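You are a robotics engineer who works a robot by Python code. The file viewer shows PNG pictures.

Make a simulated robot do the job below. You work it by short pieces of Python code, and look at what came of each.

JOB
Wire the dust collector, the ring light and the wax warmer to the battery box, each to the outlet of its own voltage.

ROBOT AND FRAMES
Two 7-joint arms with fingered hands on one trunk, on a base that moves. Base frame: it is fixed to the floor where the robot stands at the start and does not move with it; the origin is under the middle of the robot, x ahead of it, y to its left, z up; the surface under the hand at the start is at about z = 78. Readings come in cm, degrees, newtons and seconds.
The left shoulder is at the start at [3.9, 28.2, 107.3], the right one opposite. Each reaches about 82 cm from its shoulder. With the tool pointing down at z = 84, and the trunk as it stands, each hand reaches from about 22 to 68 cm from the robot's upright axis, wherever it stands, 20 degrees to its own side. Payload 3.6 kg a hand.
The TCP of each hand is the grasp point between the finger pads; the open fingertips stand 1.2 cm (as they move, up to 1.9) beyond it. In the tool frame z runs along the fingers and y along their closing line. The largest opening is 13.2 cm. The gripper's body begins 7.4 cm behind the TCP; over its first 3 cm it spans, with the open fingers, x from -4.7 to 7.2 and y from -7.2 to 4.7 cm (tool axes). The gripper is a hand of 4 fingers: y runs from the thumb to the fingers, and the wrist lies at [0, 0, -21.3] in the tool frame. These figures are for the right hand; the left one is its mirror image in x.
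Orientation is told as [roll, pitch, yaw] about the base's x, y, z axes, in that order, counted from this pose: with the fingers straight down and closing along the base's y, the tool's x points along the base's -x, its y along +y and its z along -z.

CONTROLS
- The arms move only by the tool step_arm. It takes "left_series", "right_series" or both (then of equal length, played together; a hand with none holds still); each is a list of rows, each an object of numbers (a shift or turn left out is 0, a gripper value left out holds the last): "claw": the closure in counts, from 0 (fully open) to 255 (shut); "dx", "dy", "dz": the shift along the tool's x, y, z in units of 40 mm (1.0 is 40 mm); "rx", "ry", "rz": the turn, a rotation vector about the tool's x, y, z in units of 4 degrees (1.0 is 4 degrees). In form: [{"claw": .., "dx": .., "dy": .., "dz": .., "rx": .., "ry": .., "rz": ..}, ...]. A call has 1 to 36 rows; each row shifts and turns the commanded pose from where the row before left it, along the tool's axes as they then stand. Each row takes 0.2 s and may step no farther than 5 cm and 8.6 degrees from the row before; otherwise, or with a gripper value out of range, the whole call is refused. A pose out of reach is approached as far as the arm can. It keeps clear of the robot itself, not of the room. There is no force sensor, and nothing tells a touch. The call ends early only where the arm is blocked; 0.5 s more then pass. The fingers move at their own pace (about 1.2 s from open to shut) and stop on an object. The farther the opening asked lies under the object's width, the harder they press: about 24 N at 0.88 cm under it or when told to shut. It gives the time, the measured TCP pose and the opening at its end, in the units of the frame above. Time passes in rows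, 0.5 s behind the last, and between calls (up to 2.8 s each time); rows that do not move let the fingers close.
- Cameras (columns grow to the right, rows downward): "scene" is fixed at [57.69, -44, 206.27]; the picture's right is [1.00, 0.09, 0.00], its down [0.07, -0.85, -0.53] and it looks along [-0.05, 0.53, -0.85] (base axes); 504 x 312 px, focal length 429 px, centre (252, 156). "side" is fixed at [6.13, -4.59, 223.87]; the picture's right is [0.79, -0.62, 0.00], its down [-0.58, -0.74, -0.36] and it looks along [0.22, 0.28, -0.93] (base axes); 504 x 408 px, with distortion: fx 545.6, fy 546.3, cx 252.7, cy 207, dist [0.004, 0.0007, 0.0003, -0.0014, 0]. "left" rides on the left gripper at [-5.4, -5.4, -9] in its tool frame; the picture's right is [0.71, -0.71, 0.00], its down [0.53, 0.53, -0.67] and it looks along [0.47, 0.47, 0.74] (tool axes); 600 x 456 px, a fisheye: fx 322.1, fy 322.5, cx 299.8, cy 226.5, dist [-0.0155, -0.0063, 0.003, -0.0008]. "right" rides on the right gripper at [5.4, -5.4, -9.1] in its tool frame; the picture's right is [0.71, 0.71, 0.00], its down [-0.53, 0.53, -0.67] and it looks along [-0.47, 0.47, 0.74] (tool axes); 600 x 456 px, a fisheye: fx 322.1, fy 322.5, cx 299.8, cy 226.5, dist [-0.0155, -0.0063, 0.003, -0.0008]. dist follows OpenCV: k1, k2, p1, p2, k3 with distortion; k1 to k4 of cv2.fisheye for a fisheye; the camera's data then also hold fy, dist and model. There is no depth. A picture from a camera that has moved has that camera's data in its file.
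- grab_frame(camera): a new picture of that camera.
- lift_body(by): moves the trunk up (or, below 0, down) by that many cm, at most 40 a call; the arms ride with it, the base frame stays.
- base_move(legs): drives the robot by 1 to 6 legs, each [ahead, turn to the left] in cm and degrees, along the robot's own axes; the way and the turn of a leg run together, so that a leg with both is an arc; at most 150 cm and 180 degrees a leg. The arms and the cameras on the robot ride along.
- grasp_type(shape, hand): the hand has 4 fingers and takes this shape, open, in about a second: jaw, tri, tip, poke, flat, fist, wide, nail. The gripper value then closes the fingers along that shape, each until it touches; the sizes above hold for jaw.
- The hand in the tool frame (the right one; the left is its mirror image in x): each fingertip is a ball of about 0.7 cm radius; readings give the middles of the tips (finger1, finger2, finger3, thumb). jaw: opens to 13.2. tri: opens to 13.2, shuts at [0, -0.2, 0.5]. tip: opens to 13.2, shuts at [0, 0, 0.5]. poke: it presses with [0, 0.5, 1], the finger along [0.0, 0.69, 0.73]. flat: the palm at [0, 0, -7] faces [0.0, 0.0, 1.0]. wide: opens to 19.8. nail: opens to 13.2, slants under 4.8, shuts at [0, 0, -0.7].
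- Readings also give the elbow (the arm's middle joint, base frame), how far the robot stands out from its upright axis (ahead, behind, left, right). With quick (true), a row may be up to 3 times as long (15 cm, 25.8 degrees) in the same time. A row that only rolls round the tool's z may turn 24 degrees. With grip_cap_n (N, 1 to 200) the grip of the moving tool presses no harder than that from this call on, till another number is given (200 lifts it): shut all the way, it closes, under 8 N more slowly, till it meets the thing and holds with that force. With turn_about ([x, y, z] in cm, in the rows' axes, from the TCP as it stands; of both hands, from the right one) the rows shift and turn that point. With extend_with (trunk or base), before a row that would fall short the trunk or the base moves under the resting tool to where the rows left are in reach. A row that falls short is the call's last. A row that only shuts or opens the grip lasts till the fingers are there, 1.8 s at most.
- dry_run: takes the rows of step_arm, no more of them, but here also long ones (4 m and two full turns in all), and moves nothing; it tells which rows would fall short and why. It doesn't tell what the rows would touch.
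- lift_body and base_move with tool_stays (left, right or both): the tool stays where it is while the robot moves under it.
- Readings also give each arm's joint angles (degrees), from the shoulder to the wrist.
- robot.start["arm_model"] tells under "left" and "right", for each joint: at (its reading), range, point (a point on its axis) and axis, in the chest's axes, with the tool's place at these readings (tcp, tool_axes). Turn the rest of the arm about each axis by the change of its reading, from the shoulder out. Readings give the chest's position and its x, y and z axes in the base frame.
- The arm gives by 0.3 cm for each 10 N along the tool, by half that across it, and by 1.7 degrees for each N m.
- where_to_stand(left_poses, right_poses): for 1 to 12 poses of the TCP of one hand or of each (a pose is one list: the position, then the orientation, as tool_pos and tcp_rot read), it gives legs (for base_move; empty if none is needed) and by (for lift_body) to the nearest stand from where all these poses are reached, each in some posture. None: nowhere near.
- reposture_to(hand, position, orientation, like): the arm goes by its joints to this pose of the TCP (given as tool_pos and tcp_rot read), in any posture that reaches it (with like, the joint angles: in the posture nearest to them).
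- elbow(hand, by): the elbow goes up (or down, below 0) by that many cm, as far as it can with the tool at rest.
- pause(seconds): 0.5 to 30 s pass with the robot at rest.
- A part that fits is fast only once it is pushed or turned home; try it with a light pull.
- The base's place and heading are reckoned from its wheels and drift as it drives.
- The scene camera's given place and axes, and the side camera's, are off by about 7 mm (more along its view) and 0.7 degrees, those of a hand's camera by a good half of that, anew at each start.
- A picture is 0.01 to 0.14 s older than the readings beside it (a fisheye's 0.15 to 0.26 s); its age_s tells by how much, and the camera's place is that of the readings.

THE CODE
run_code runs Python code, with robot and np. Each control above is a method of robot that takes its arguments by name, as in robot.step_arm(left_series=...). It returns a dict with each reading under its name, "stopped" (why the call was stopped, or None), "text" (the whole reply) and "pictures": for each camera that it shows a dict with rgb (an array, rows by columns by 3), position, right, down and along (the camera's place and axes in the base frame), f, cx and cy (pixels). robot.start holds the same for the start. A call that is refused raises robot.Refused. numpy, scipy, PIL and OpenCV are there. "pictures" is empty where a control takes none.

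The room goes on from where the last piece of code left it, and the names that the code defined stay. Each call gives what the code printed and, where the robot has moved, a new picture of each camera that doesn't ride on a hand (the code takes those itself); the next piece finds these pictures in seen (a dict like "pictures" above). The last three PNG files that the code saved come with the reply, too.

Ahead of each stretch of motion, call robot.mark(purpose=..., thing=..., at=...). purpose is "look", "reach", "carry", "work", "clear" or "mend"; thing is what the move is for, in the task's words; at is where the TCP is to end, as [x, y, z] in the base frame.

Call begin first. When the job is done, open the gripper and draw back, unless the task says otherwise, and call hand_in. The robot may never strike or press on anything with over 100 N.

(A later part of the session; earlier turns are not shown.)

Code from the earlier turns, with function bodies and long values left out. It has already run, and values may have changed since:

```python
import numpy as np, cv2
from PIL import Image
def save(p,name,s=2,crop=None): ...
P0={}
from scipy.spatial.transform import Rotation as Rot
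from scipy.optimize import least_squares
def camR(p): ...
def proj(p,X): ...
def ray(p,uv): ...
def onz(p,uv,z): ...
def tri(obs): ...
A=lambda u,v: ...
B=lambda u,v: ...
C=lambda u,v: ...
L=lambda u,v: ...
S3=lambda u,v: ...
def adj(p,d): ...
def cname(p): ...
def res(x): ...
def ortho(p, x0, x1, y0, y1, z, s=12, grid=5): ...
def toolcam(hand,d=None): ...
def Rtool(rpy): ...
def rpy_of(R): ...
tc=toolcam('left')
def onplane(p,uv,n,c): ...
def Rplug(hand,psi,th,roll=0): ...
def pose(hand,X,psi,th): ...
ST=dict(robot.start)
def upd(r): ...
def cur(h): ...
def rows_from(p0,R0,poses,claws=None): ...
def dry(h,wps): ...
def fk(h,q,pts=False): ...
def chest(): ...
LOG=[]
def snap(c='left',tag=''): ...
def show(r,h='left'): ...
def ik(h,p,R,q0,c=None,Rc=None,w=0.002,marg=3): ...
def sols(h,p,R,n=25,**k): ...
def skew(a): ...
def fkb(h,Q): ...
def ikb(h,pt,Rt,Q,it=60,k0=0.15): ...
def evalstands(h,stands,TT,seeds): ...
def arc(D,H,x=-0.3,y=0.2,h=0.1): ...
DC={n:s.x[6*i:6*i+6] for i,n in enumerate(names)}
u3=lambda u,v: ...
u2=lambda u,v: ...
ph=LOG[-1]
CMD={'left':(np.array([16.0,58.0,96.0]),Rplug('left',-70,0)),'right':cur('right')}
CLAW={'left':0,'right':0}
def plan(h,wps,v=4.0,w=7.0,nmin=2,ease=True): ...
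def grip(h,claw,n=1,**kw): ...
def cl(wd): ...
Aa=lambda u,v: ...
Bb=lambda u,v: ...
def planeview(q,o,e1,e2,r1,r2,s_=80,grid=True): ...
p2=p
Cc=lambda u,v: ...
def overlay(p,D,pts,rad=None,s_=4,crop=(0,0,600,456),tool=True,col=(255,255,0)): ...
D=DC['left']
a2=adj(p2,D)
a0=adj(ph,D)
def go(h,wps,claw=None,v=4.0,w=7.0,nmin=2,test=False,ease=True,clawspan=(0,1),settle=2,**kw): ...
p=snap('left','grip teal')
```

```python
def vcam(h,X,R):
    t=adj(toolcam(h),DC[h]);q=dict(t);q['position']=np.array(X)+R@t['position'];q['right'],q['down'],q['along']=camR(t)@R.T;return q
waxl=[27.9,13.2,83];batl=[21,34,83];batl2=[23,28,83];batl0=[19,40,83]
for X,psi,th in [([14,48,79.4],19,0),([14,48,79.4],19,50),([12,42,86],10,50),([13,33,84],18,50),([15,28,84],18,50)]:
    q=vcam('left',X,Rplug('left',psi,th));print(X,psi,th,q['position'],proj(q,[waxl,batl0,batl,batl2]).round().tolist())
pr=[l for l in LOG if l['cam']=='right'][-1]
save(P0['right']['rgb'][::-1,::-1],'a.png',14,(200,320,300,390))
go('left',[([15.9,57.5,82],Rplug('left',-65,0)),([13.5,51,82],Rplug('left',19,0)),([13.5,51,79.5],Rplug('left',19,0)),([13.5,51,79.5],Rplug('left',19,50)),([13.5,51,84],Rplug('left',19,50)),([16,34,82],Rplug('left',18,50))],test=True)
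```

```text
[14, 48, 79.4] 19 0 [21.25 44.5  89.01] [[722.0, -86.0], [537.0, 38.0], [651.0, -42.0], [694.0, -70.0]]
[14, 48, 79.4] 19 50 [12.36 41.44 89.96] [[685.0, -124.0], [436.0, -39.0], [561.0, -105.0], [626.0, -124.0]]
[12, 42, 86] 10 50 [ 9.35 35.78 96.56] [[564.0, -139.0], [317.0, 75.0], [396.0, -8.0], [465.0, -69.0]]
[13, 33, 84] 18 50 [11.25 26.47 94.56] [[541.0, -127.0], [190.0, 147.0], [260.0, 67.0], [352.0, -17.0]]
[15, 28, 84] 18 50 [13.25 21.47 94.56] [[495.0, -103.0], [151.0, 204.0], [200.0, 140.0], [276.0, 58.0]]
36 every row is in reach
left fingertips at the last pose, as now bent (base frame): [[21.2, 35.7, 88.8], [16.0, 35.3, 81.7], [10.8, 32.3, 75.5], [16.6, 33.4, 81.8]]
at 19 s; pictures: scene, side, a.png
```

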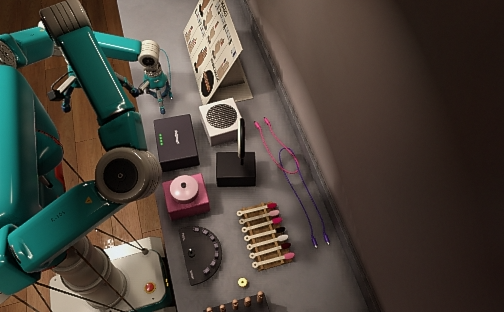

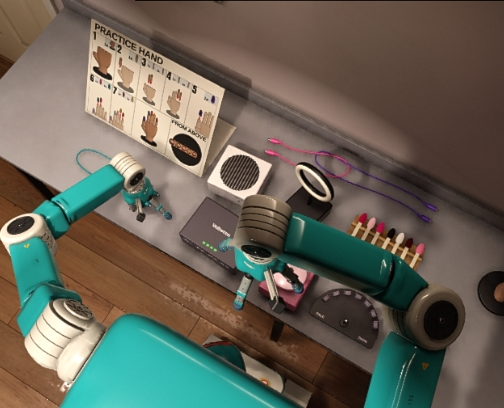

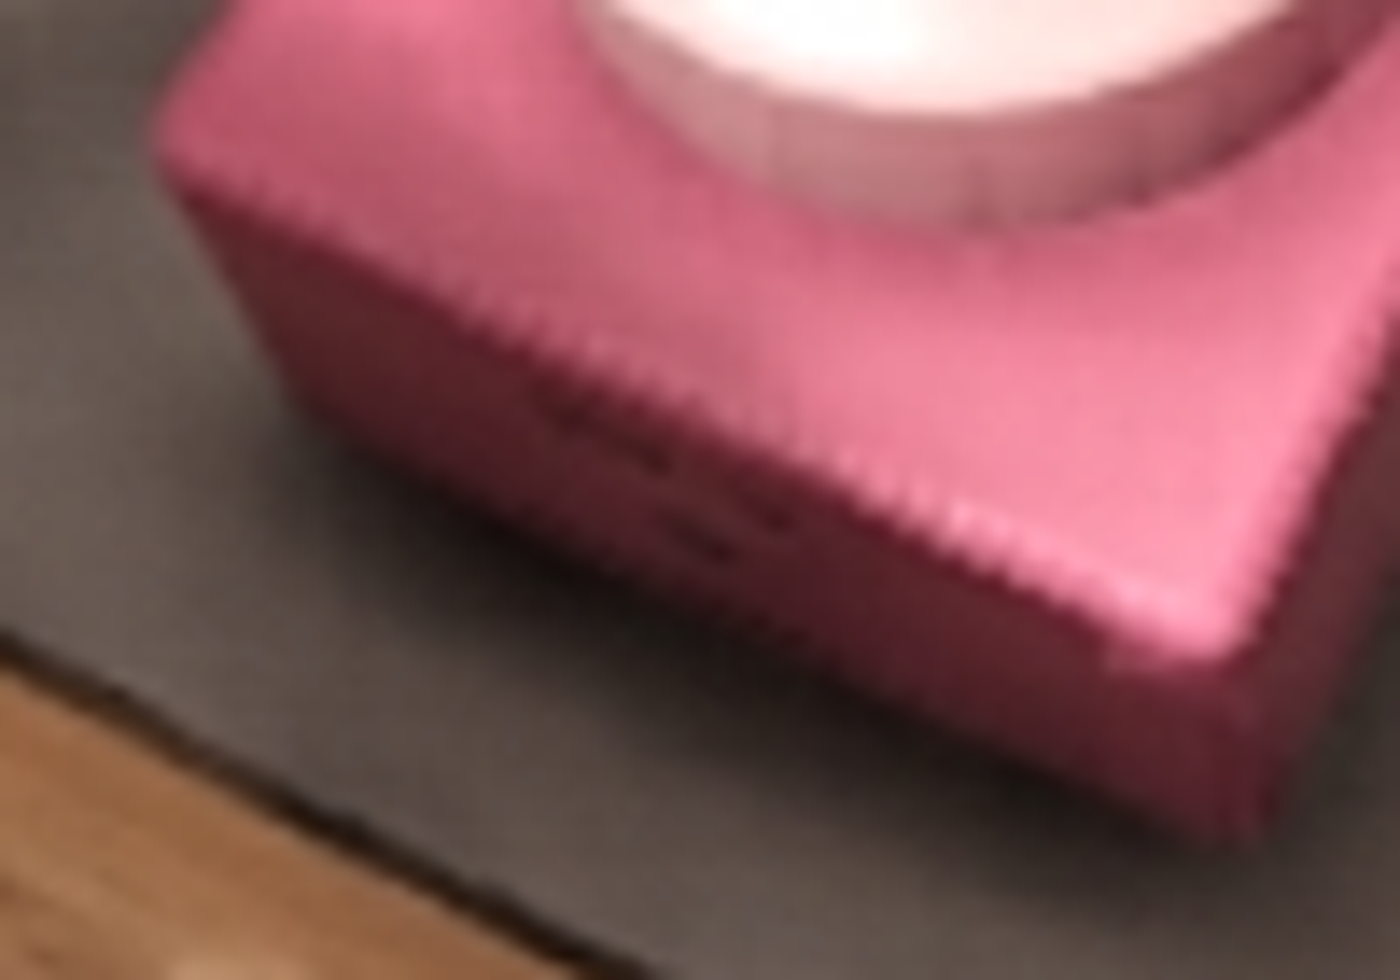

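```python
a0=adj(ph,DC['left'])
E=np.array([onz(a0,u2(*uv),78.1) for uv in [(722,2),(800,85),(878,172),(1030,445),(1075,550)]]);print(E)
U=np.array([np.cos(np.radians(19.3)),np.sin(np.radians(19.3)),0]);print(E@U)
robot.mark(purpose="carry",thing="teal lead's first plug",at=[13.4,50.8,80.5])
go('left',[([15.9,57.7,81.5],Rplug('left',-66,0)),([14.8,55.2,82.5],Rplug('left',-22,0)),([13.4,50.8,80.6],Rplug('left',19,0))],v=1.5,w=6.5)
p=snap('left','edge');save(p,'left.png',2)
```

```text
[[  8.34  53.19  78.1 ]
 [  6.53  57.69  78.1 ]
 [  4.19  62.72  78.1 ]
 [ -3.67  84.43  78.1 ]
 [ -9.87 100.56  78.1 ]]
[25.45 25.23 24.69 24.44 23.92]
stopped: None | t 23.1 left [13.44, 50.88, 80.61] [0.0, 0.1, 18.9] w 0.88 q [7.5, 48.6, -21.7, 96.6, 47.9, -85.0, 108.0] elbow [-15.42, 48.34, 106.74] chest [-3.32, -2.0, 127.29]
["left joints allow a turn about the tool's z of: [300.0, -130.0]"]
  lag [0.04 0.08 0.01] [-0.03  0.09 -0.1 ] tips [[-8.46, -0.09, 0.01], [0.01, 1.23, 0.54], [7.57, -0.02, 0.43], [0.0, -0.88, 0.5]]
at 23 s; pictures: scene, side, left.png
```

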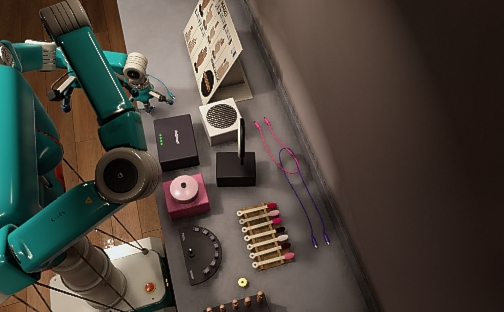

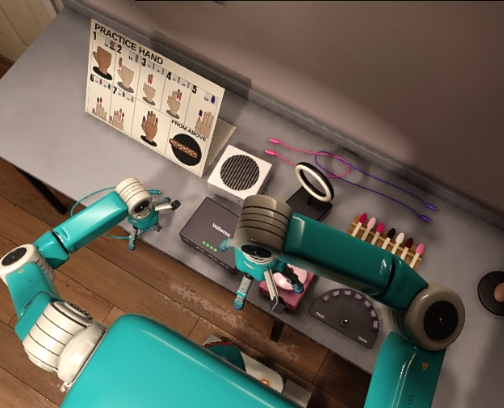

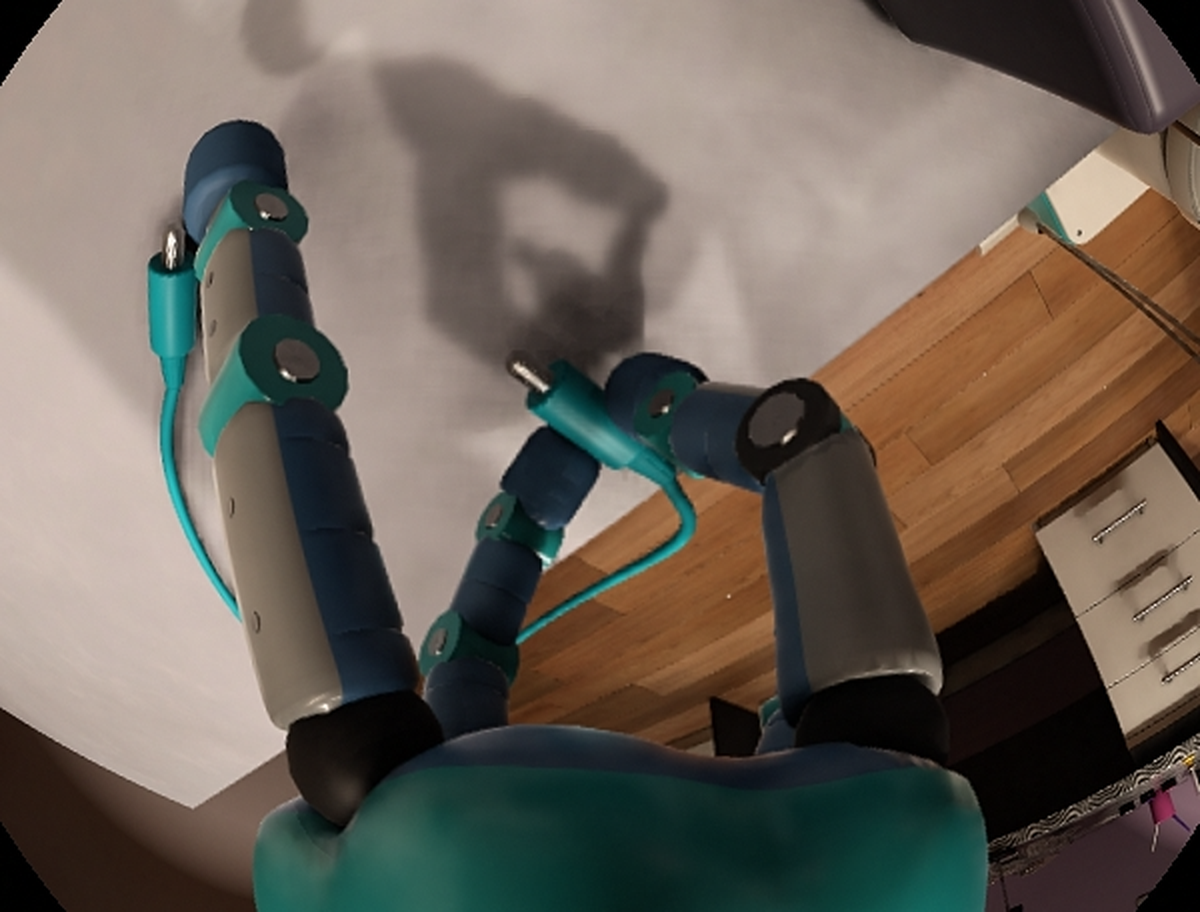

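```python
def about(Pw,R,off): return np.array(Pw)-R@np.array(off)
Pv=np.array([12.75,50.6,78.87]);off=[0,0,.55]
robot.mark(purpose="work",thing="teal lead's first plug",at=list(about(Pv,Rplug('left',19,50),off)))
go('left',[(about(Pv,Rplug('left',19,0),off),Rplug('left',19,0))],v=.7,settle=0)
go('left',[(about(Pv,Rplug('left',19,t),off),Rplug('left',19,t)) for t in (10,20)],claw=cl(0.7),clawspan=(0,.01),w=4,grip_cap_n=2)
p=snap('left','pivot20');save(p,'left.png',2)
```

```text
stopped: None | t 24.0 left [12.91, 50.59, 79.38] [0.0, 0.2, 18.9] w 0.9 q [6.5, 48.0, -22.2, 95.7, 46.9, -83.4, 107.4] elbow [-15.48, 47.98, 106.47] chest [-3.32, -2.0, 127.29]
["left joints allow a turn about the tool's z of: [300.0, -120.0]"]
  lag [ 0.16 -0.01 -0.04] [-0.06  0.19 -0.1 ] tips [[-8.46, -0.09, 0.01], [-0.07, 1.17, 0.43], [7.46, 0.05, 0.37], [0.0, -0.88, 0.5]]
stopped: None | t 25.8 left [12.55, 50.66, 79.6] [0.0, -20.0, 18.9] w 0.98 q [-8.1, 49.1, -17.1, 106.5, 36.5, -62.1, 109.9] elbow [-22.62, 45.76, 106.35] chest [-3.27, -2.02, 127.18]
["left joints allow a turn about the tool's z of: [360.0, -130.0]"]
  lag [-0.02  0.12  0.21] [-0.   0.  -0.1] tips [[-9.1, -0.05, -0.53], [0.0, 1.27, 0.51], [8.95, -0.06, -0.41], [0.04, -1.01, 0.51]]
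at 26 s; pictures: scene, side, left.png
```

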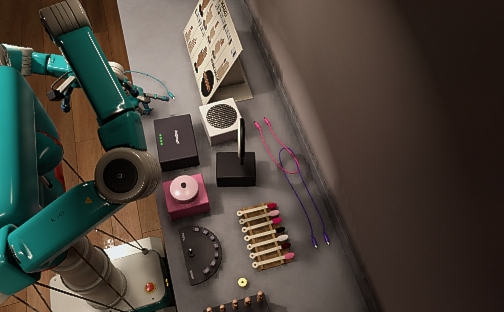

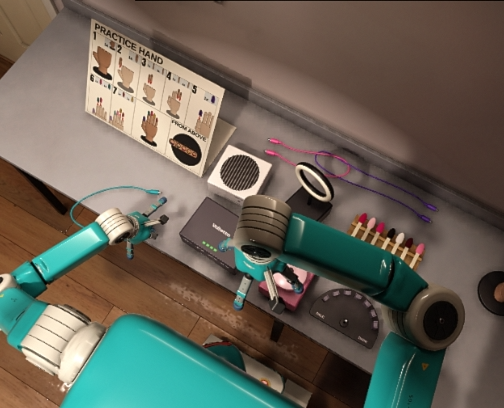

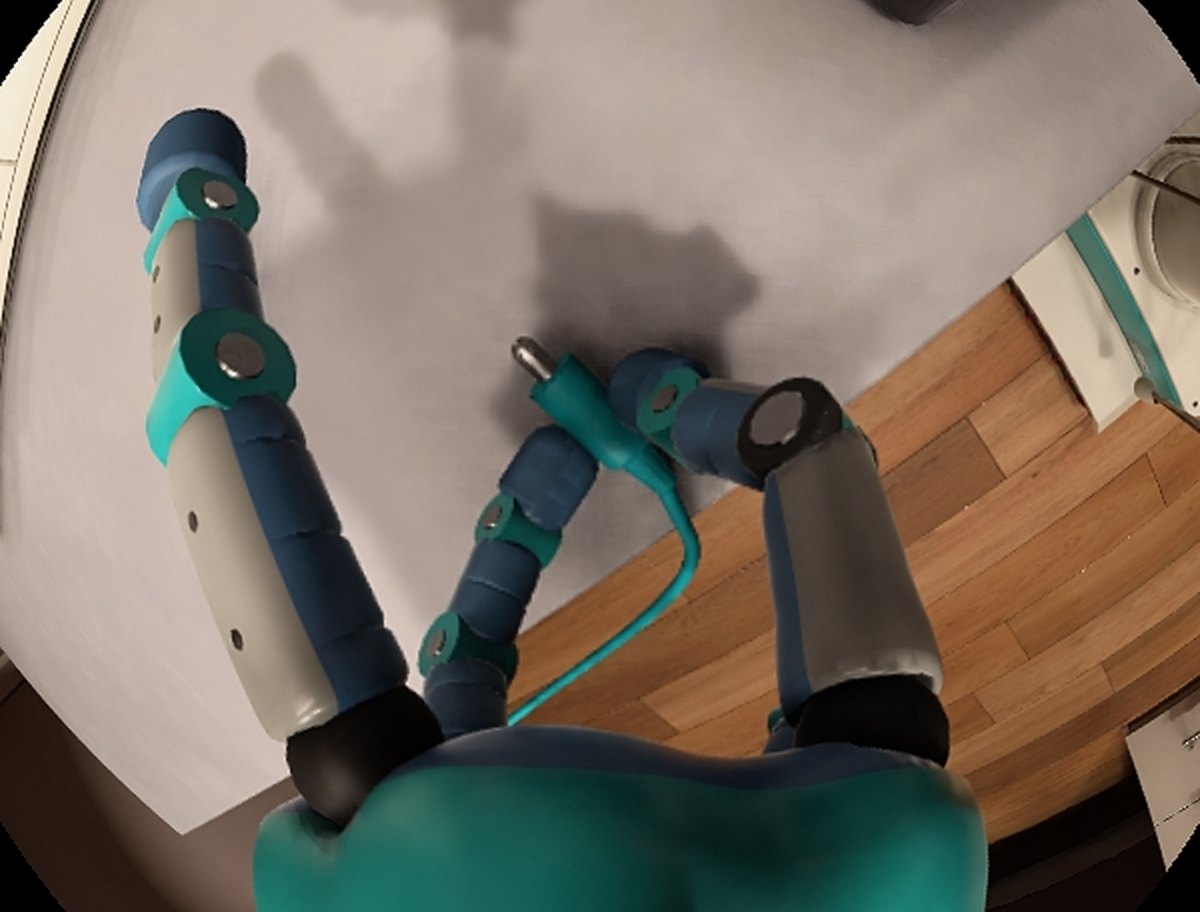

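```python
Pv=np.array([12.75,50.6,79.0])
go('left',[(about(Pv,Rplug('left',19,t),off),Rplug('left',19,t)) for t in (30,41,52)],w=5,settle=1)
p=snap('left','pivot52');save(p,'a.png',2)
grip('left',255,n=2,grip_cap_n=14)
p=snap('left','pivot52 firm');save(p,'left.png',6,(220,120,400,290))
```

```text
stopped: None | t 28.0 left [12.24, 50.58, 79.4] [-0.2, -52.1, 19.1] w 0.96 q [-24.9, 37.3, -9.8, 104.0, 18.2, -20.4, 106.1] elbow [-29.24, 37.27, 104.06] chest [-3.27, -2.02, 127.18]
["left joints allow a turn about the tool's z of: [360.0, -140.0]"]
  lag [-0.1   0.12  0.06] [-0.08 -0.13 -0.06] tips [[-9.0, 0.01, -0.41], [0.0, 1.19, 0.52], [9.01, 0.02, -0.49], [0.06, -0.87, 0.57]]
stopped: None | t 28.9 left [12.39, 50.41, 79.66] [-0.1, -52.2, 19.1] w 0.82 q [-24.9, 37.3, -9.7, 104.2, 18.3, -20.6, 106.2] elbow [-29.39, 37.5, 103.77] chest [-3.29, -2.04, 127.18]
["left joints allow a turn about the tool's z of: [360.0, -140.0]"]
[[-7.93, 0.01, 0.19], [0.05, 0.9, 0.27], [7.91, 0.01, 0.19], [-0.06, -0.42, 0.34]]
at 29 s; pictures: scene, side, a.png, left.png
```

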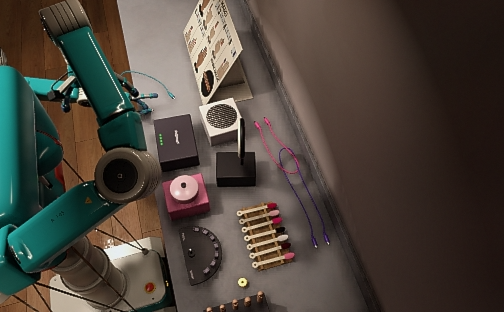

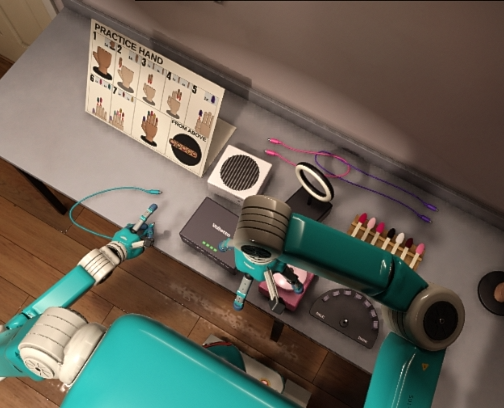

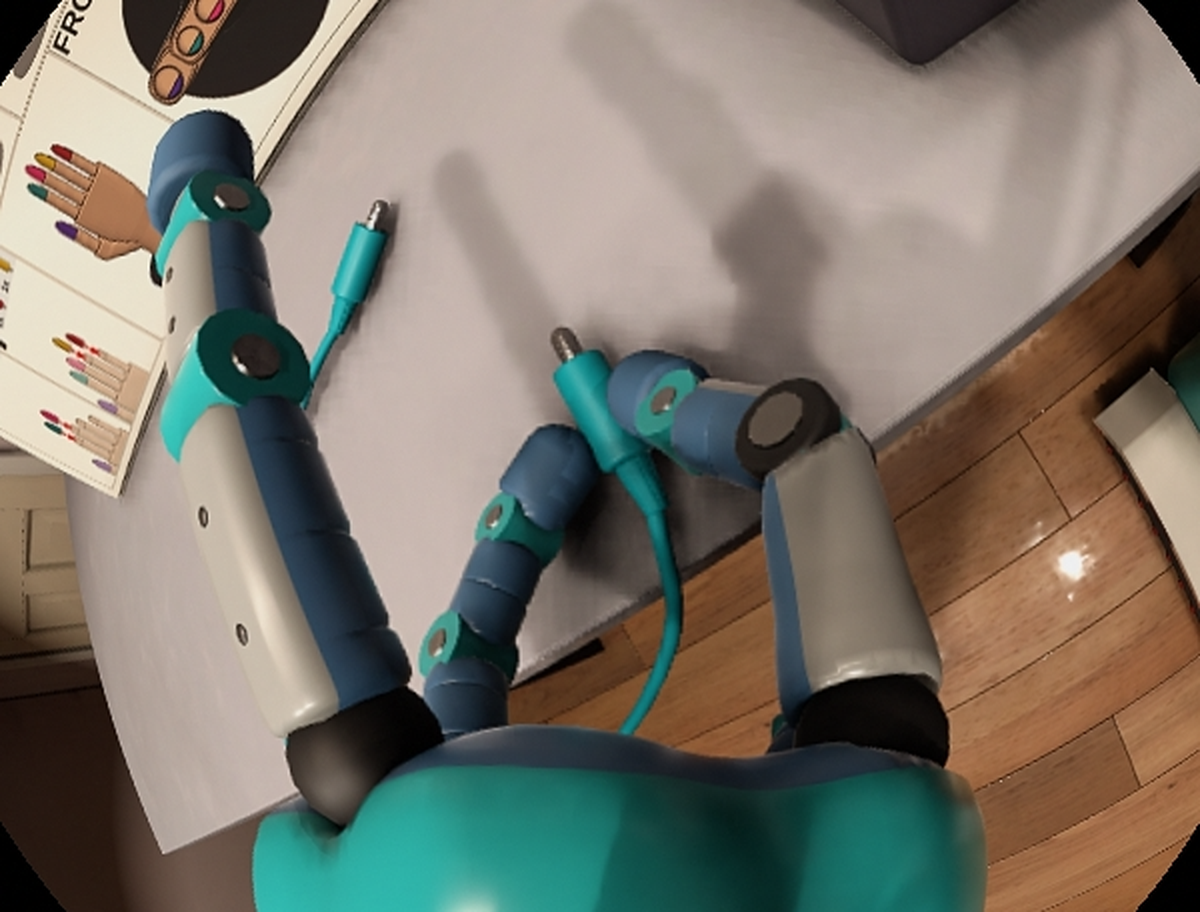

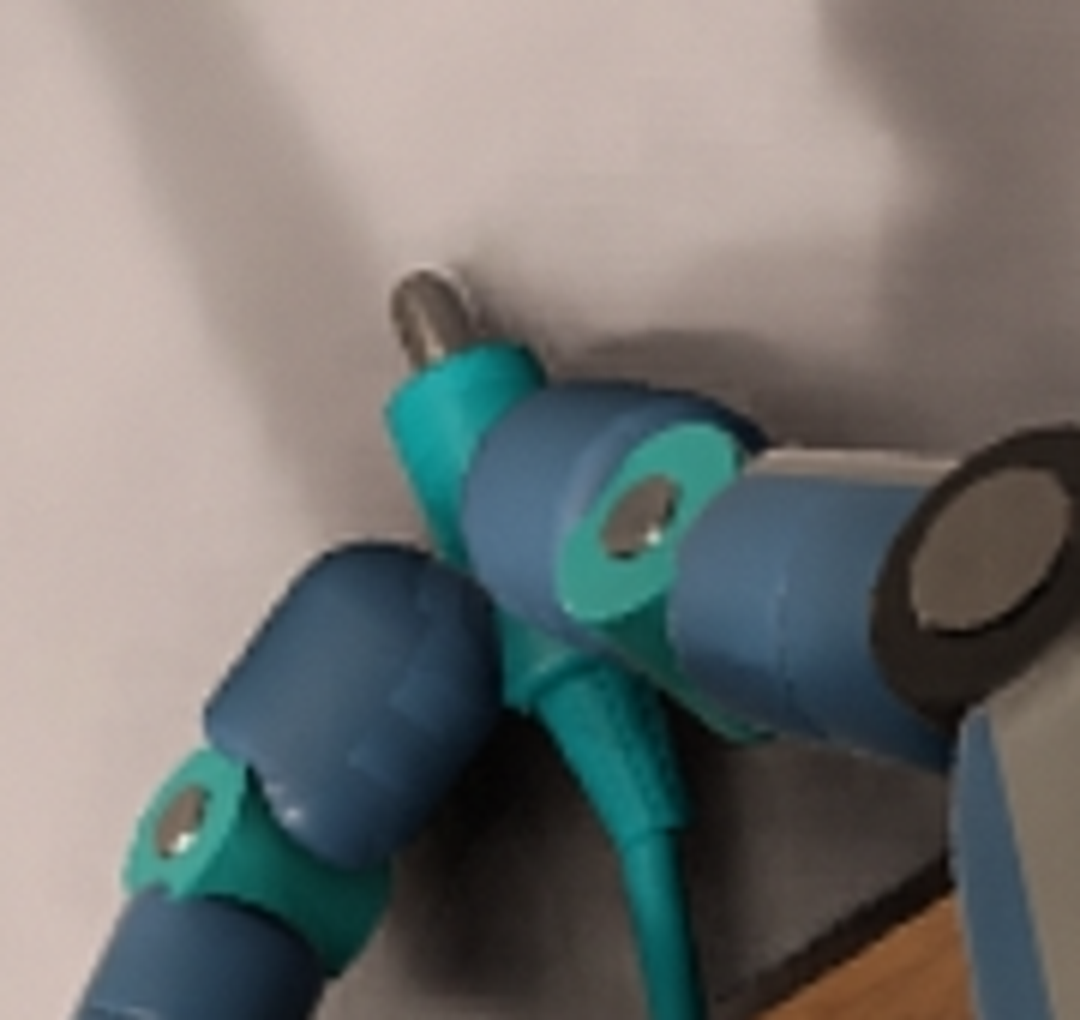

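```python
from scipy.ndimage import map_coordinates
DIM=dict(rb=.56,Lb=2.15,rp=.275,Lp=.95,rr0=.36,rr1=.24,Lr=1.1)
def basis(a):
    a=a/np.linalg.norm(a);e1=np.cross(a,[0.3,0.5,0.81]);e1/=np.linalg.norm(e1);return a,e1,np.cross(a,e1)
def plugcontour(C,F,a,dim=DIM,parts='brpte'):
    """F = centre of body's front face, a = axis towards tip. returns 3D pts, tangent partner pts, labels"""
    a=a/np.linalg.norm(a);d=C-F;da=d@a;e1=d-da*a;dp=np.linalg.norm(e1);e1/=dp;e2=np.cross(a,e1)
    P=[];Q=[];Lb=[]
    def side(s0,s1,r0,r1,n,lab):
        for sg in(1,-1):
            def pt(s):
                r=r0+(r1-r0)*(s-s0)/(s1-s0);k=(r1-r0)/(s1-s0)
                c=np.clip((r+k*(da-s))/dp,-1,1);return F+a*s+r*(c*e1+sg*np.sqrt(1-c*c)*e2)
            for s in np.linspace(s0,s1,n): P.append(pt(s));Q.append(pt(s+.02));Lb.append(lab+('+' if sg>0 else '-'))
    def rim(s,r,angs,lab):
        for t in np.radians(angs):
            f=lambda t:F+a*s+r*(np.cos(t)*e1+np.sin(t)*e2);P.append(f(t));Q.append(f(t+.03));Lb.append(lab)
    rb,L,rp,Lp=dim['rb'],dim['Lb'],dim['rp'],dim['Lp']
    if 'b' in parts: side(-L+.3,-.15,rb,rb,14,'b')
    if 'r' in parts:
        if da<0: rim(0,rb,np.linspace(-70,70,13),'r')
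        else: rim(0,rb,np.r_[np.linspace(-70,70,11),100,115,-100,-115],'r')
    if 'p' in parts: side(.3 if da<0 else .1,Lp-rp,rp,rp,5,'p')
    if 't' in parts:
        B=F+a*(Lp-rp);v=C-B;D=np.linalg.norm(v);v/=D;u1=a-(a@v)*v;u1/=np.linalg.norm(u1);u2_=np.cross(v,u1)
        f=lambda t:B+rp*(rp/D*v+np.sqrt(1-(rp/D)**2)*(np.cos(t)*u1+np.sin(t)*u2_))
        for t in np.radians(np.linspace(-75,75,9)): P.append(f(t));Q.append(f(t+.03));Lb.append('t')
    if 'e' in parts: side(-L-dim['Lr']+.15,-L-.35,dim['rr1'],dim['rr0']-.03,6,'e')
    return np.array(P),np.array(Q),np.array(Lb)
def edgesearch(img,uv,n,W,gain=None):
    ts=np.arange(-W-1,W+1.01,.25);g=uv[:,None,:]+ts[None,:,None]*n[:,None,:]
    t_=np.stack([-n[:,1],n[:,0]],1)
    pr=sum(np.stack([map_coordinates(img[...,c],[(g+k*t_[:,None])[...,1],(g+k*t_[:,None])[...,0]],order=1,mode='nearest') for c in range(3)],-1) for k in(-.7,0,.7))/3
    gr=np.linalg.norm(pr[:,4:]-pr[:,:-4],axis=2);tm=ts[2:-2]
    sc=gr*np.exp(-(tm/(W*1.2))**2);i=np.clip(sc.argmax(1),2,len(tm)-3);r_=np.arange(len(uv))
    w_=np.stack([gr[r_,i+k] for k in range(-2,3)],1)**3+1e-9
    return (w_*tm[i[:,None]+np.arange(-2,3)]).sum(1)/w_.sum(1),gr[r_,i]
def aof(psi,el): psi,el=np.radians([psi,el]);return np.array([np.cos(el)*np.cos(psi),np.cos(el)*np.sin(psi),np.sin(el)])
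def plugedges(q,F,a,W,dim=DIM,parts='brpte',mask=None):
    P,Q,Lb=plugcontour(q['position'],F,a,dim,parts);uv=proj(q,P);t=proj(q,Q)-uv;t/=np.linalg.norm(t,axis=1)[:,None];n=np.stack([-t[:,1],t[:,0]],1)
    o,g=edgesearch(np.sqrt(q['rgb'].astype(float))*16,uv,n,W)
    w=np.clip(g/20,0,1)
    if mask is not None: w=w*mask(uv,Lb)
    return uv+o[:,None]*n,n,w
def drawplug(q,F,a,crop,s_=6,dim=DIM,E=None,gamma=1,parts='brpte'):
    im=q['rgb'][crop[1]:crop[3],crop[0]:crop[2]];im=(255*(im/255.)**gamma).astype(np.uint8);im=cv2.resize(im,None,fx=s_,fy=s_,interpolation=cv2.INTER_CUBIC)
    P,_,_=plugcontour(q['position'],F,a,dim,parts)
    for uv in proj(q,P): cv2.circle(im,tuple(int(round(x)) for x in (uv+.5-crop[:2])*s_),2,(255,255,0),-1)
    if E is not None:
        for uv,w in zip(E[0],E[2]):
            if w>.3: cv2.circle(im,tuple(int(round(x)) for x in (uv+.5-crop[:2])*s_),1,(255,0,0),-1)
    return im
# dimensions from the plug lying on the table
byt=lambda t:[l for l in LOG if l['tag']==t][-1]
views=[adj(byt(t),DC['left']) for t in['at teal2']]
q=views[0];keys_=list(DIM)
F=onz(q,Cc(538,447),78.66);x=np.r_[F[:2],-69.5,[DIM[k] for k in keys_]]
un=lambda x:(np.array([x[0],x[1],78.1+x[3]]),aof(x[2],0),dict(zip(keys_,x[3:])))
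for W in(4,3,2,1.5):
    F,a,dm=un(x);E=plugedges(q,F,a,W,dm)
    def f(x):
        F,a,dm=un(x);P,_,_=plugcontour(q['position'],F,a,dm);return np.r_[((proj(q,P)-E[0])*E[1]).sum(1)*E[2],(x[[4,9]]-[2.15,1.1])*50]
    x=least_squares(f,x,loss='soft_l1',f_scale=.4).x
F,a,dm=un(x);print(F,x[2],{k:round(float(v),3) for k,v in dm.items()})
for nm,uv in [('body rear',(795,658)),('relief end',(897,745))]: print(nm,(onz(q,Cc(*uv),F[2])-F)@a)
Image.fromarray(drawplug(q,F,a,(245,155,360,250),10,dm,E)).save('a.png')
```

```text
[16.35 56.61 78.7 ] -69.01311781723156 {'rb': 0.604, 'Lb': 2.15, 'rp': 0.121, 'Lp': 0.962, 'rr0': 0.452, 'rr1': 0.315, 'Lr': 1.1}
body rear -2.5171346886806294
relief end -3.672028551367669
at 29 s; pictures: a.png
```

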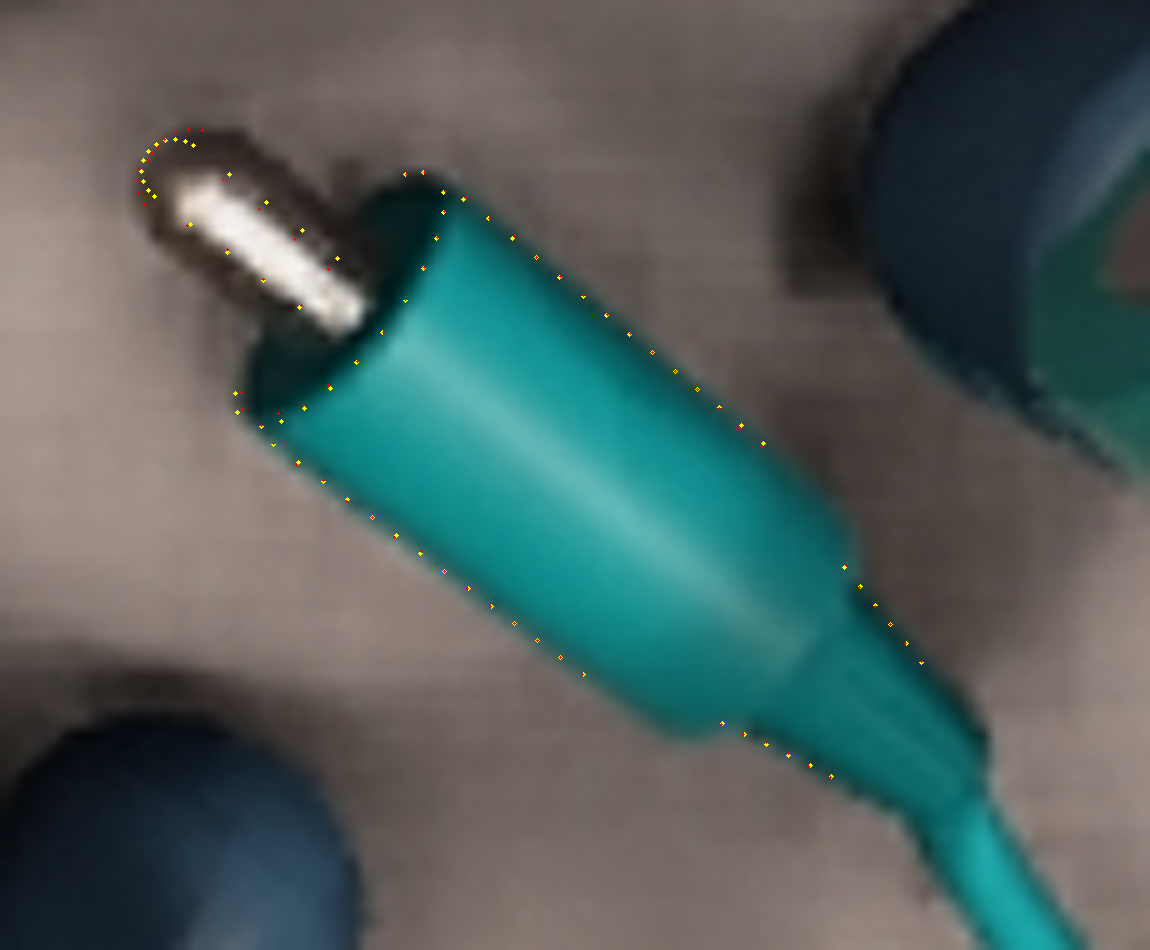

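```python
DIM.update(rb=.6,Lb=2.3,rp=.25,Lp=.96,rr0=.43,rr1=.26,Lr=1.25)
def tcam(p):
    q=adj(toolcam(p['hand']),DC[p['hand']]);q['rgb']=p['rgb'];return q
def atool(th,yw): th,yw=np.radians([th,yw]);return np.array([-np.cos(th)*np.cos(yw),np.sin(yw),np.sin(th)*np.cos(yw)])
def hueok(q,hue):
    hsv=cv2.cvtColor(q['rgb'],cv2.COLOR_RGB2HSV).astype(float);dh=np.abs((hsv[...,0]-hue+90)%180-90)
    return ((dh<9)&(hsv[...,1]>110)).astype(float)
HUE={'teal':90,'pink':167,'purple':135}
def fitplug(q,F,a,col,prior=None,Ws=(7,5,3,2,1.5,1.5)):
    a,e1,e2=basis(a);a0=a;x=np.r_[F,0,0];M=hueok(q,HUE[col])
    un=lambda x:(x[:3],(a0+x[3]*e1+x[4]*e2)/np.linalg.norm(a0+x[3]*e1+x[4]*e2))
    for it,W in enumerate(Ws):
        F,a=un(x);parts='bre' if W>2 else 'brpte'
        P,_,Lb=plugcontour(q['position'],F,a,DIM,parts);E=list(plugedges(q,F,a,W,DIM,parts))
        s_=(P-F)@a;ax=proj(q,F+np.minimum(s_,-.0)[:,None]*a-(Lb=='r')[:,None]*a*.6);dn=ax-E[0];sg=np.sign((dn*E[1]).sum(1))[:,None]*E[1]
        ins=map_coordinates(M,(E[0]+2.5*sg).T[::-1],order=1);out=map_coordinates(M,(E[0]-2.5*sg).T[::-1],order=1)
        ok=np.where(np.isin(Lb,['p+','p-','t']),1.,ins*np.where(Lb=='r',1,1-.9*out));E[2]=E[2]*ok
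        side0=np.sign((q['position']-F)@a)
        def f(x):
            F,a=un(x);P2,_,_=plugcontour(q['position'],F,a,DIM,parts)
            r=((proj(q,P2)-E[0])*E[1]).sum(1)*E[2] if len(P2)==len(P) else np.full(len(P),3.)
            return np.r_[r,prior(F,a) if prior else [],(x-x_)*np.array([.3,.3,.3,.5,.5])]
        x_=x.copy();s=least_squares(f,x,loss='soft_l1',f_scale=.4);x=s.x
    F,a=un(x);J=s.jac;cov=np.linalg.inv(J.T@J)*.3**2
    return F,a,E,np.sqrt(np.diag(cov))
def inhand(p,th,col,F0_=None,show_=True,yw=0):
    q=tcam(p);yc=(p['tips'][1,1]+p['tips'][3,1])/2;a=atool(th,yw);F=np.array([0,yc,.7])+1.2*a if F0_ is None else np.array(F0_)
    def prior(F,a):
        c=F-a*(F-[0,yc,.5])@np.outer(a,a)@np.zeros(3) if False else F-a*((F-np.array([0,yc,.5]))@a)
        return [(c[1]-yc)/.12*.3]
    F,a,E,sd=fitplug(q,F,a,col,prior)
    tc_=(p['tips'][1]+p['tips'][3])/2;al=(F-tc_)@a;c=F-a*al-tc_
    th_=np.degrees(np.arctan2(a[2],-a[0]));yw_=np.degrees(np.arcsin(a[1]))
    print(p['tag'],'F',F,'pitch %.1f yaw %.1f'%(th_,yw_),'front ahead of pinch %.2f'%al,'offset',c,'depth out %.2f'%(c@[np.sin(np.radians(th_)),0,np.cos(np.radians(th_))]),'sd',sd[:3],np.degrees(sd[3:]))
    return F,a,drawplug(q,F,a,(235,150,355,270),5,DIM,E,gamma=.8)
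ims=[]
for t,th in [('edge',0),('pivot20',15),('pivot52',45),('pivot52 firm',45)]:
    F,a,im=inhand(byt(t),th,'teal');ims.append(im);pp=byt(t);print('   world',pp['tp']+pp['tR']@F,pp['tR']@a)
Image.fromarray(np.vstack([np.hstack(ims[:2]),np.hstack(ims[2:])])).save('a.png')
```

```text
edge F [-1.21  0.29  0.64] pitch 2.2 yaw 2.1 front ahead of pinch 1.22 offset [0.01 0.07 0.08] depth out 0.08 sd [0.02 0.02 0.04] [0.14 0.73]
   world [14.49 51.55 79.97] [ 0.93  0.36 -0.04]
pivot20 F [-1.15  0.3   1.07] pitch 12.8 yaw 0.7 front ahead of pinch 1.27 offset [0.07 0.15 0.28] depth out 0.29 sd [0.02 0.02 0.04] [0.12 0.66]
   world [13.82 51.41 78.99] [0.93 0.33 0.13]
pivot52 F [-1.95 -1.78 -1.61] pitch -12.9 yaw -28.3 front ahead of pinch 3.04 offset [ 0.63 -0.5  -1.55] depth out -1.66 sd [0.03 0.03 0.06] [0.26 2.26]
   world [12.75 48.87 81.93] [ 0.51 -0.33  0.8 ]
pivot52 firm F [-0.15  0.05  1.99] pitch 50.9 yaw -5.1 front ahead of pinch 1.41 offset [ 0.74 -0.07  0.6 ] depth out 0.95 sd [0.02 0.02 0.05] [0.11 0.63]
   world [13.95 51.   78.56] [0.97 0.24 0.02]
at 29 s; pictures: a.png
```

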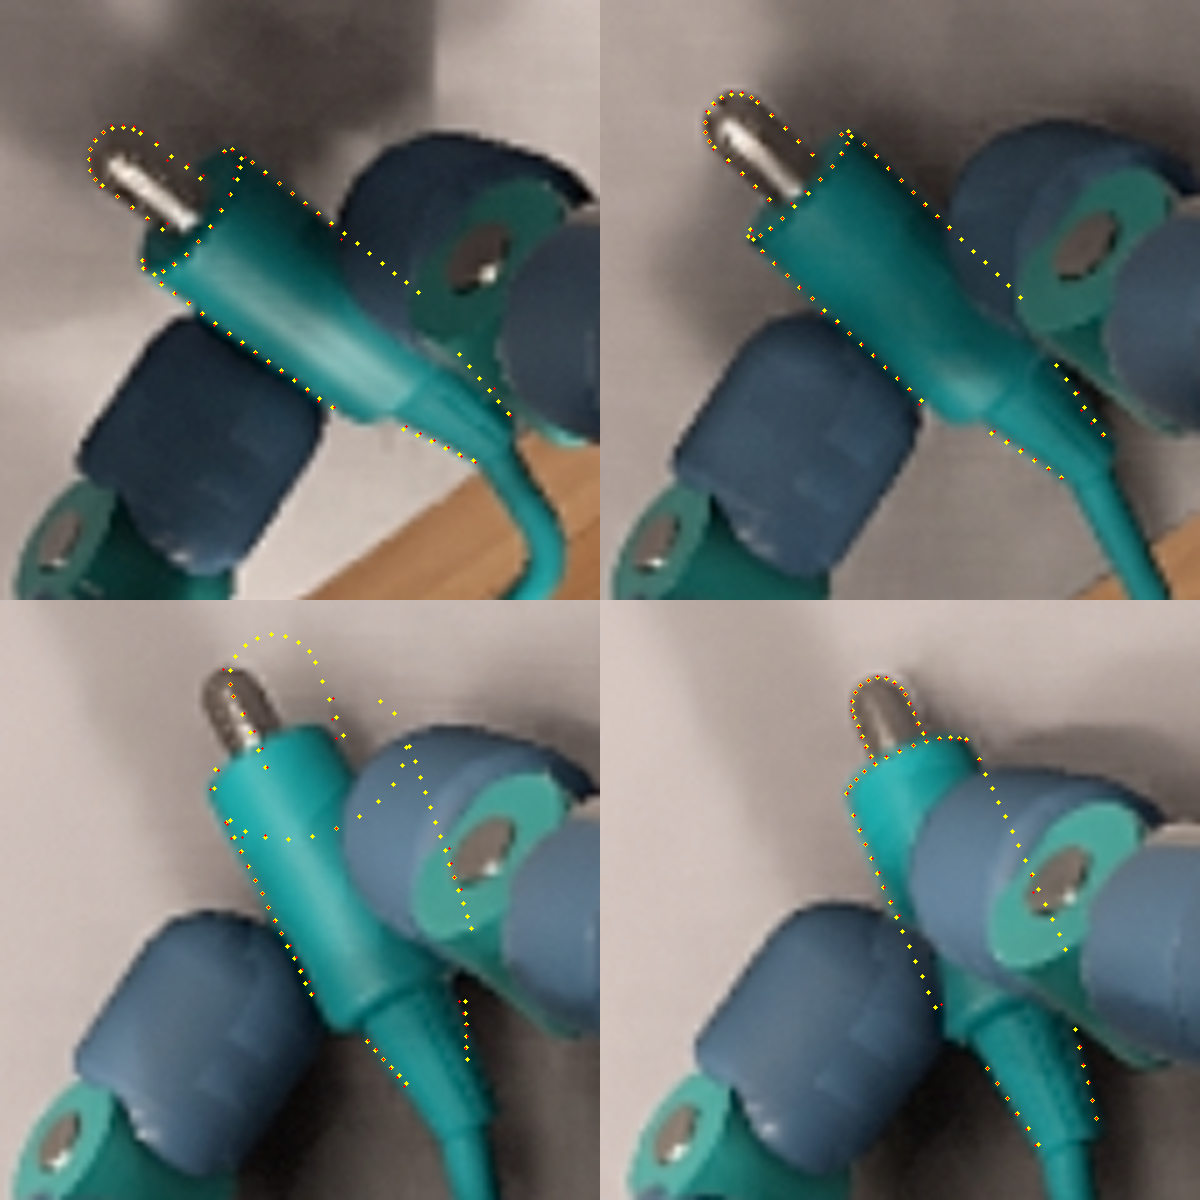

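```python
F,a,im=inhand(byt('pivot52'),45,'teal',F0_=[-.55,.2,1.65]);pp=byt('pivot52');print('   world',pp['tp']+pp['tR']@F,pp['tR']@a)
for l in LOG:
    if l['cam']=='left': print(l['tag'],l['tR'].T@(l['position']-l['tp']),Rot.from_matrix(camR(l)@l['tR']@camR(tc).T).as_rotvec(degrees=True))
robot.mark(purpose="mend",thing="teal lead's first plug",at=[12.3,50.6,79.15])
Pv=np.array([12.7,50.62,78.8]);Rg=Rplug('left',18,52)
grip('left',cl(2.6))
go('left',[(about(Pv,Rg,off),Rg)],v=.5,nmin=1)
p=snap('left','regrip open');save(p,'left.png',6,(220,120,400,290))
```

```text
pivot52 F [-0.49  0.21  1.97] pitch 45.1 yaw -2.2 front ahead of pinch 1.37 offset [0.45 0.1  0.45] depth out 0.64 sd [0.02 0.02 0.04] [0.11 0.59]
   world [13.92 51.38 78.58] [0.95 0.29 0.12]
start [-5.39 -5.46 -8.83] [ 0.05 -0.1  -0.01]
up [-5.48 -5.39 -9.11] [ 0.01 -0.03  0.05]
turned [-5.39 -5.37 -9.1 ] [-0.1   0.03 -0.11]
hover teal [-5.38 -5.48 -8.92] [-0.07  0.07 -0.06]
above teal [-5.3  -5.48 -9.06] [-0.09  0.17  0.1 ]
above teal [-5.3  -5.48 -9.06] [-0.09  0.17  0.1 ]
at teal [-5.5  -5.34 -9.  ] [-0.04  0.13 -0.02]
at teal2 [-5.39 -5.36 -9.11] [-0.02  0.2  -0.1 ]
at teal3 [-5.32 -5.41 -8.96] [-0.09  0.13  0.01]
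grip teal [-5.33 -5.41 -8.95] [-0.02  0.12 -0.02]
grip teal [-5.54 -5.59 -9.22] [-0.03  0.1  -0.03]
edge [-5.28 -5.49 -9.02] [-0.1   0.15 -0.06]
pivot20 [-5.34 -5.42 -8.97] [-0.12  0.16 -0.15]
pivot52 [-5.48 -5.56 -9.06] [-0.05  0.21  0.04]
pivot52 firm [-5.39 -5.34 -9.03] [-0.02  0.13 -0.06]
stopped: None | t 30.4 left [12.28, 50.48, 79.47] [-0.1, -52.1, 19.2] w 2.63 q [-24.8, 37.3, -9.8, 104.1, 18.3, -20.6, 106.2] elbow [-29.39, 37.5, 103.77] chest [-3.28, -2.02, 127.18]
["left joints allow a turn about the tool's z of: [360.0, -140.0]"]
[[-9.65, -0.02, -0.97], [0.0, 1.94, 0.5], [9.48, 0.04, -0.9], [-0.01, -2.0, 0.46]]
stopped: None | t 31.3 left [12.17, 50.48, 79.19] [0.0, -52.0, 18.1] w 2.62 q [-24.5, 38.6, -10.7, 103.3, 19.3, -19.4, 105.9] elbow [-29.02, 38.0, 104.08] chest [-3.28, -2.02, 127.18]
["left joints allow a turn about the tool's z of: [360.0, -140.0]"]
  lag [-0.12 -0.01  0.05] [-0.   0.   0.1] tips [[-9.65, -0.02, -0.97], [0.0, 1.94, 0.5], [9.68, -0.08, -0.96], [-0.03, -1.92, 0.49]]
at 31 s; pictures: scene, side, left.png
```

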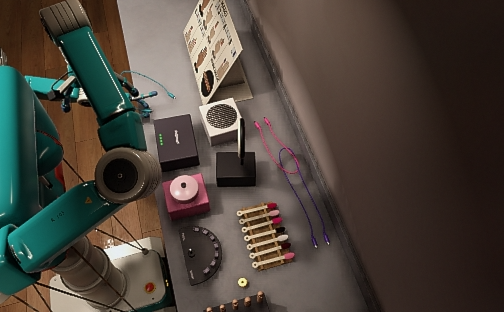

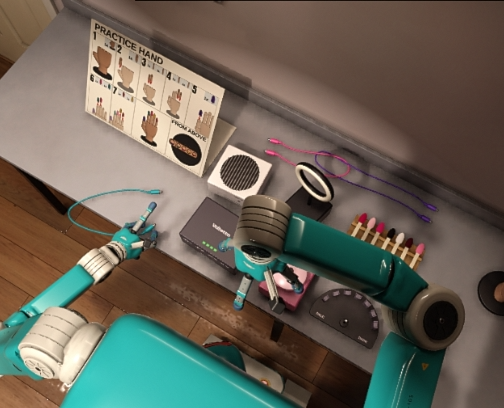

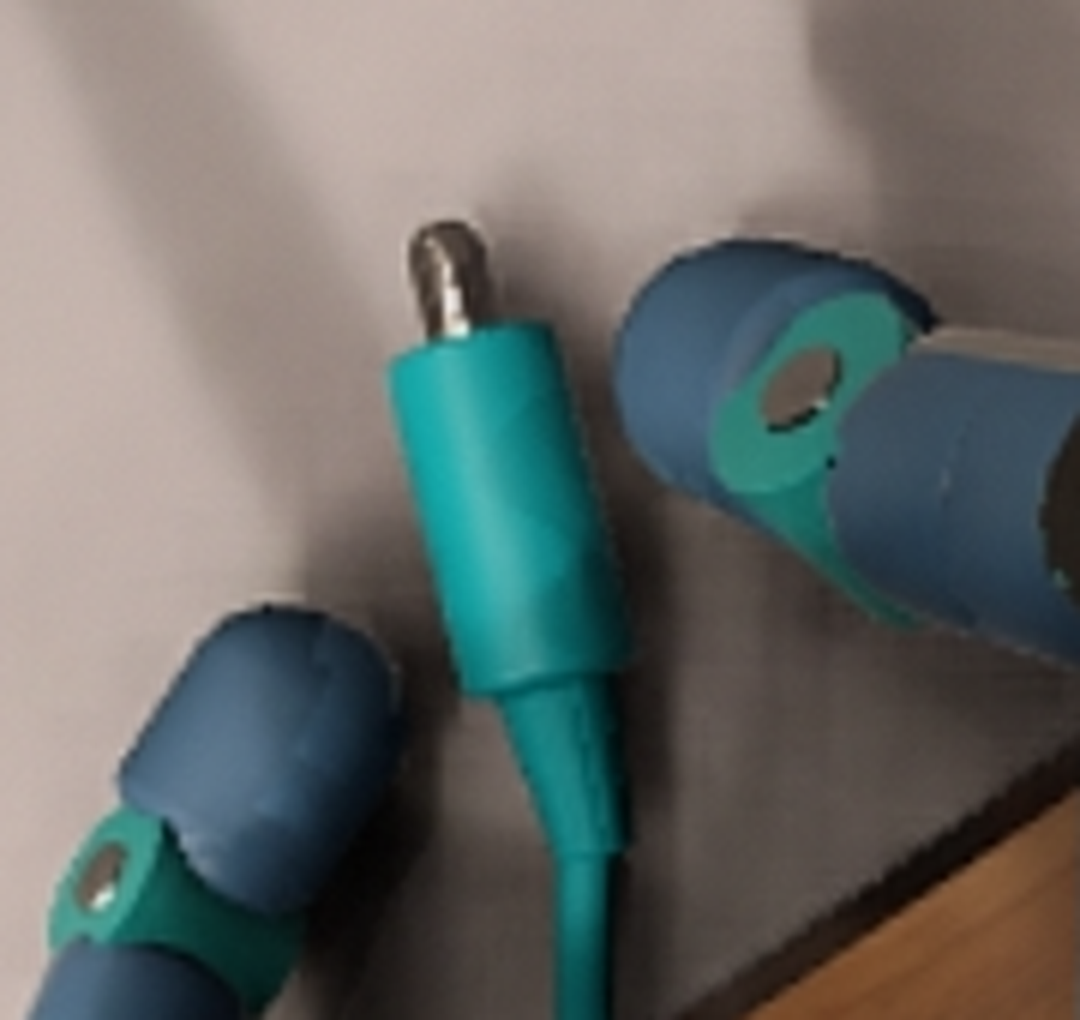

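```python
def campose(p):
    t=toolcam(p['hand']);M=np.array([[.7071,-.7071,0],[.5262,.5262,-.6682],[.4724,.4724,.7441]]) if p['hand']=='left' else np.array([[.7071,.7071,0],[-.5262,.5262,-.6682],[-.4724,.4724,.7441]])
    R=Rot.from_matrix(camR(p).T@M).as_matrix();return p['position']-R@t['position'],R
for l in LOG:
    if l['cam']=='left': a_,b_=campose(l);print('%-14s'%l['tag'],l['tp'],a_,rpy_of(l['tR']),rpy_of(b_))
def ontable(p,Fpx,psi,col,z=78.7,el=0,usez=False):
    q=adj(p,DC[p['cam']]);F=onz(q,np.array(Fpx),z);a=aof(psi,el)
    F,a,E,sd=fitplug(q,F,a,col,(lambda F,a:[(F[2]-z)/.03*.3,a[2]/.02*.3]) if usez else None)
    c=np.round(proj(q,F-a)[0]).astype(int);crop=(max(c[0]-60,0),max(c[1]-60,0),c[0]+60,c[1]+60)
    print('F',F,'heading %.1f el %.1f'%(np.degrees(np.arctan2(a[1],a[0])),np.degrees(np.arcsin(a[2]))),'sd',sd[:3])
    return F,a,drawplug(q,F,a,crop,6,DIM,E,gamma=.8)
F,a,im=ontable(p,(220+470/6,120+360/6),8,'teal');Image.fromarray(im).save('a.png')
tp,tR=campose(p);print('tips world',[tp+tR@t for t in p['tips'][[1,3]]])
```

```text
start          [ 29.08  41.97 113.69] [ 29.03  41.89 113.49] [-0.  -0.1 -0.1] [-0.01  0.09  0.06]
up             [ 29.05  42.04 133.43] [ 29.1   42.04 133.5 ] [ 0.   0.  -0.1] [0.02 0.1  0.06]
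turned         [  7.28  47.81 133.52] [  7.26  47.82 133.57] [ 0.1  0.  22.5] [ 0.    0.07 22.5 ]
hover teal     [16.07 58.08 95.86] [15.98 58.08 95.73] [ -0.2   0.  -69.8] [ -0.23   0.04 -69.79]
above teal     [15.83 58.   83.75] [15.74 58.06 83.76] [ -0.3  -0.1 -69.4] [ -0.21  -0.2  -69.33]
above teal     [15.83 58.   83.75] [15.74 58.06 83.76] [ -0.3  -0.1 -69.4] [ -0.21  -0.2  -69.33]
at teal        [15.79 57.98 79.79] [15.89 57.91 79.75] [ -0.2  -0.1 -69.4] [ -0.16  -0.09 -69.41]
at teal2       [15.93 57.84 79.33] [15.98 57.86 79.4 ] [ -0.2  -0.1 -69.4] [ -0.14  -0.07 -69.51]
at teal3       [15.97 57.91 79.39] [15.94 57.98 79.3 ] [ -0.2   0.  -69.4] [ -0.18  -0.04 -69.38]
grip teal      [15.98 57.87 79.4 ] [15.95 57.94 79.31] [ -0.3  -0.1 -69.4] [ -0.25  -0.07 -69.4 ]
grip teal      [16.06 58.04 79.4 ] [15.93 57.85 79.58] [ -0.2  -0.1 -69.4] [ -0.17  -0.06 -69.39]
edge           [13.44 50.88 80.61] [13.36 50.76 80.58] [ 0.   0.1 18.9] [-0.01  0.07 18.85]
pivot20        [12.55 50.66 79.6 ] [12.54 50.63 79.51] [  0.  -20.   18.9] [ -0.02 -20.    18.77]
pivot52        [12.24 50.58 79.4 ] [12.33 50.46 79.48] [ -0.2 -52.1  19.1] [ -0.08 -52.17  19.09]
pivot52 firm   [12.39 50.41 79.66] [12.36 50.47 79.64] [ -0.1 -52.2  19.1] [ -0.02 -52.16  19.05]
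regrip open    [12.17 50.48 79.19] [12.15 50.39 79.36] [  0.  -52.   18.1] [  0.04 -52.02  17.94]
F [13.89 50.64 78.57] heading -1.5 el 6.2 sd [0.01 0.02 0.03]
tips world [array([11.92, 52.35, 79.05]), array([13.12, 48.69, 79.08])]
at 31 s; pictures: a.png
```

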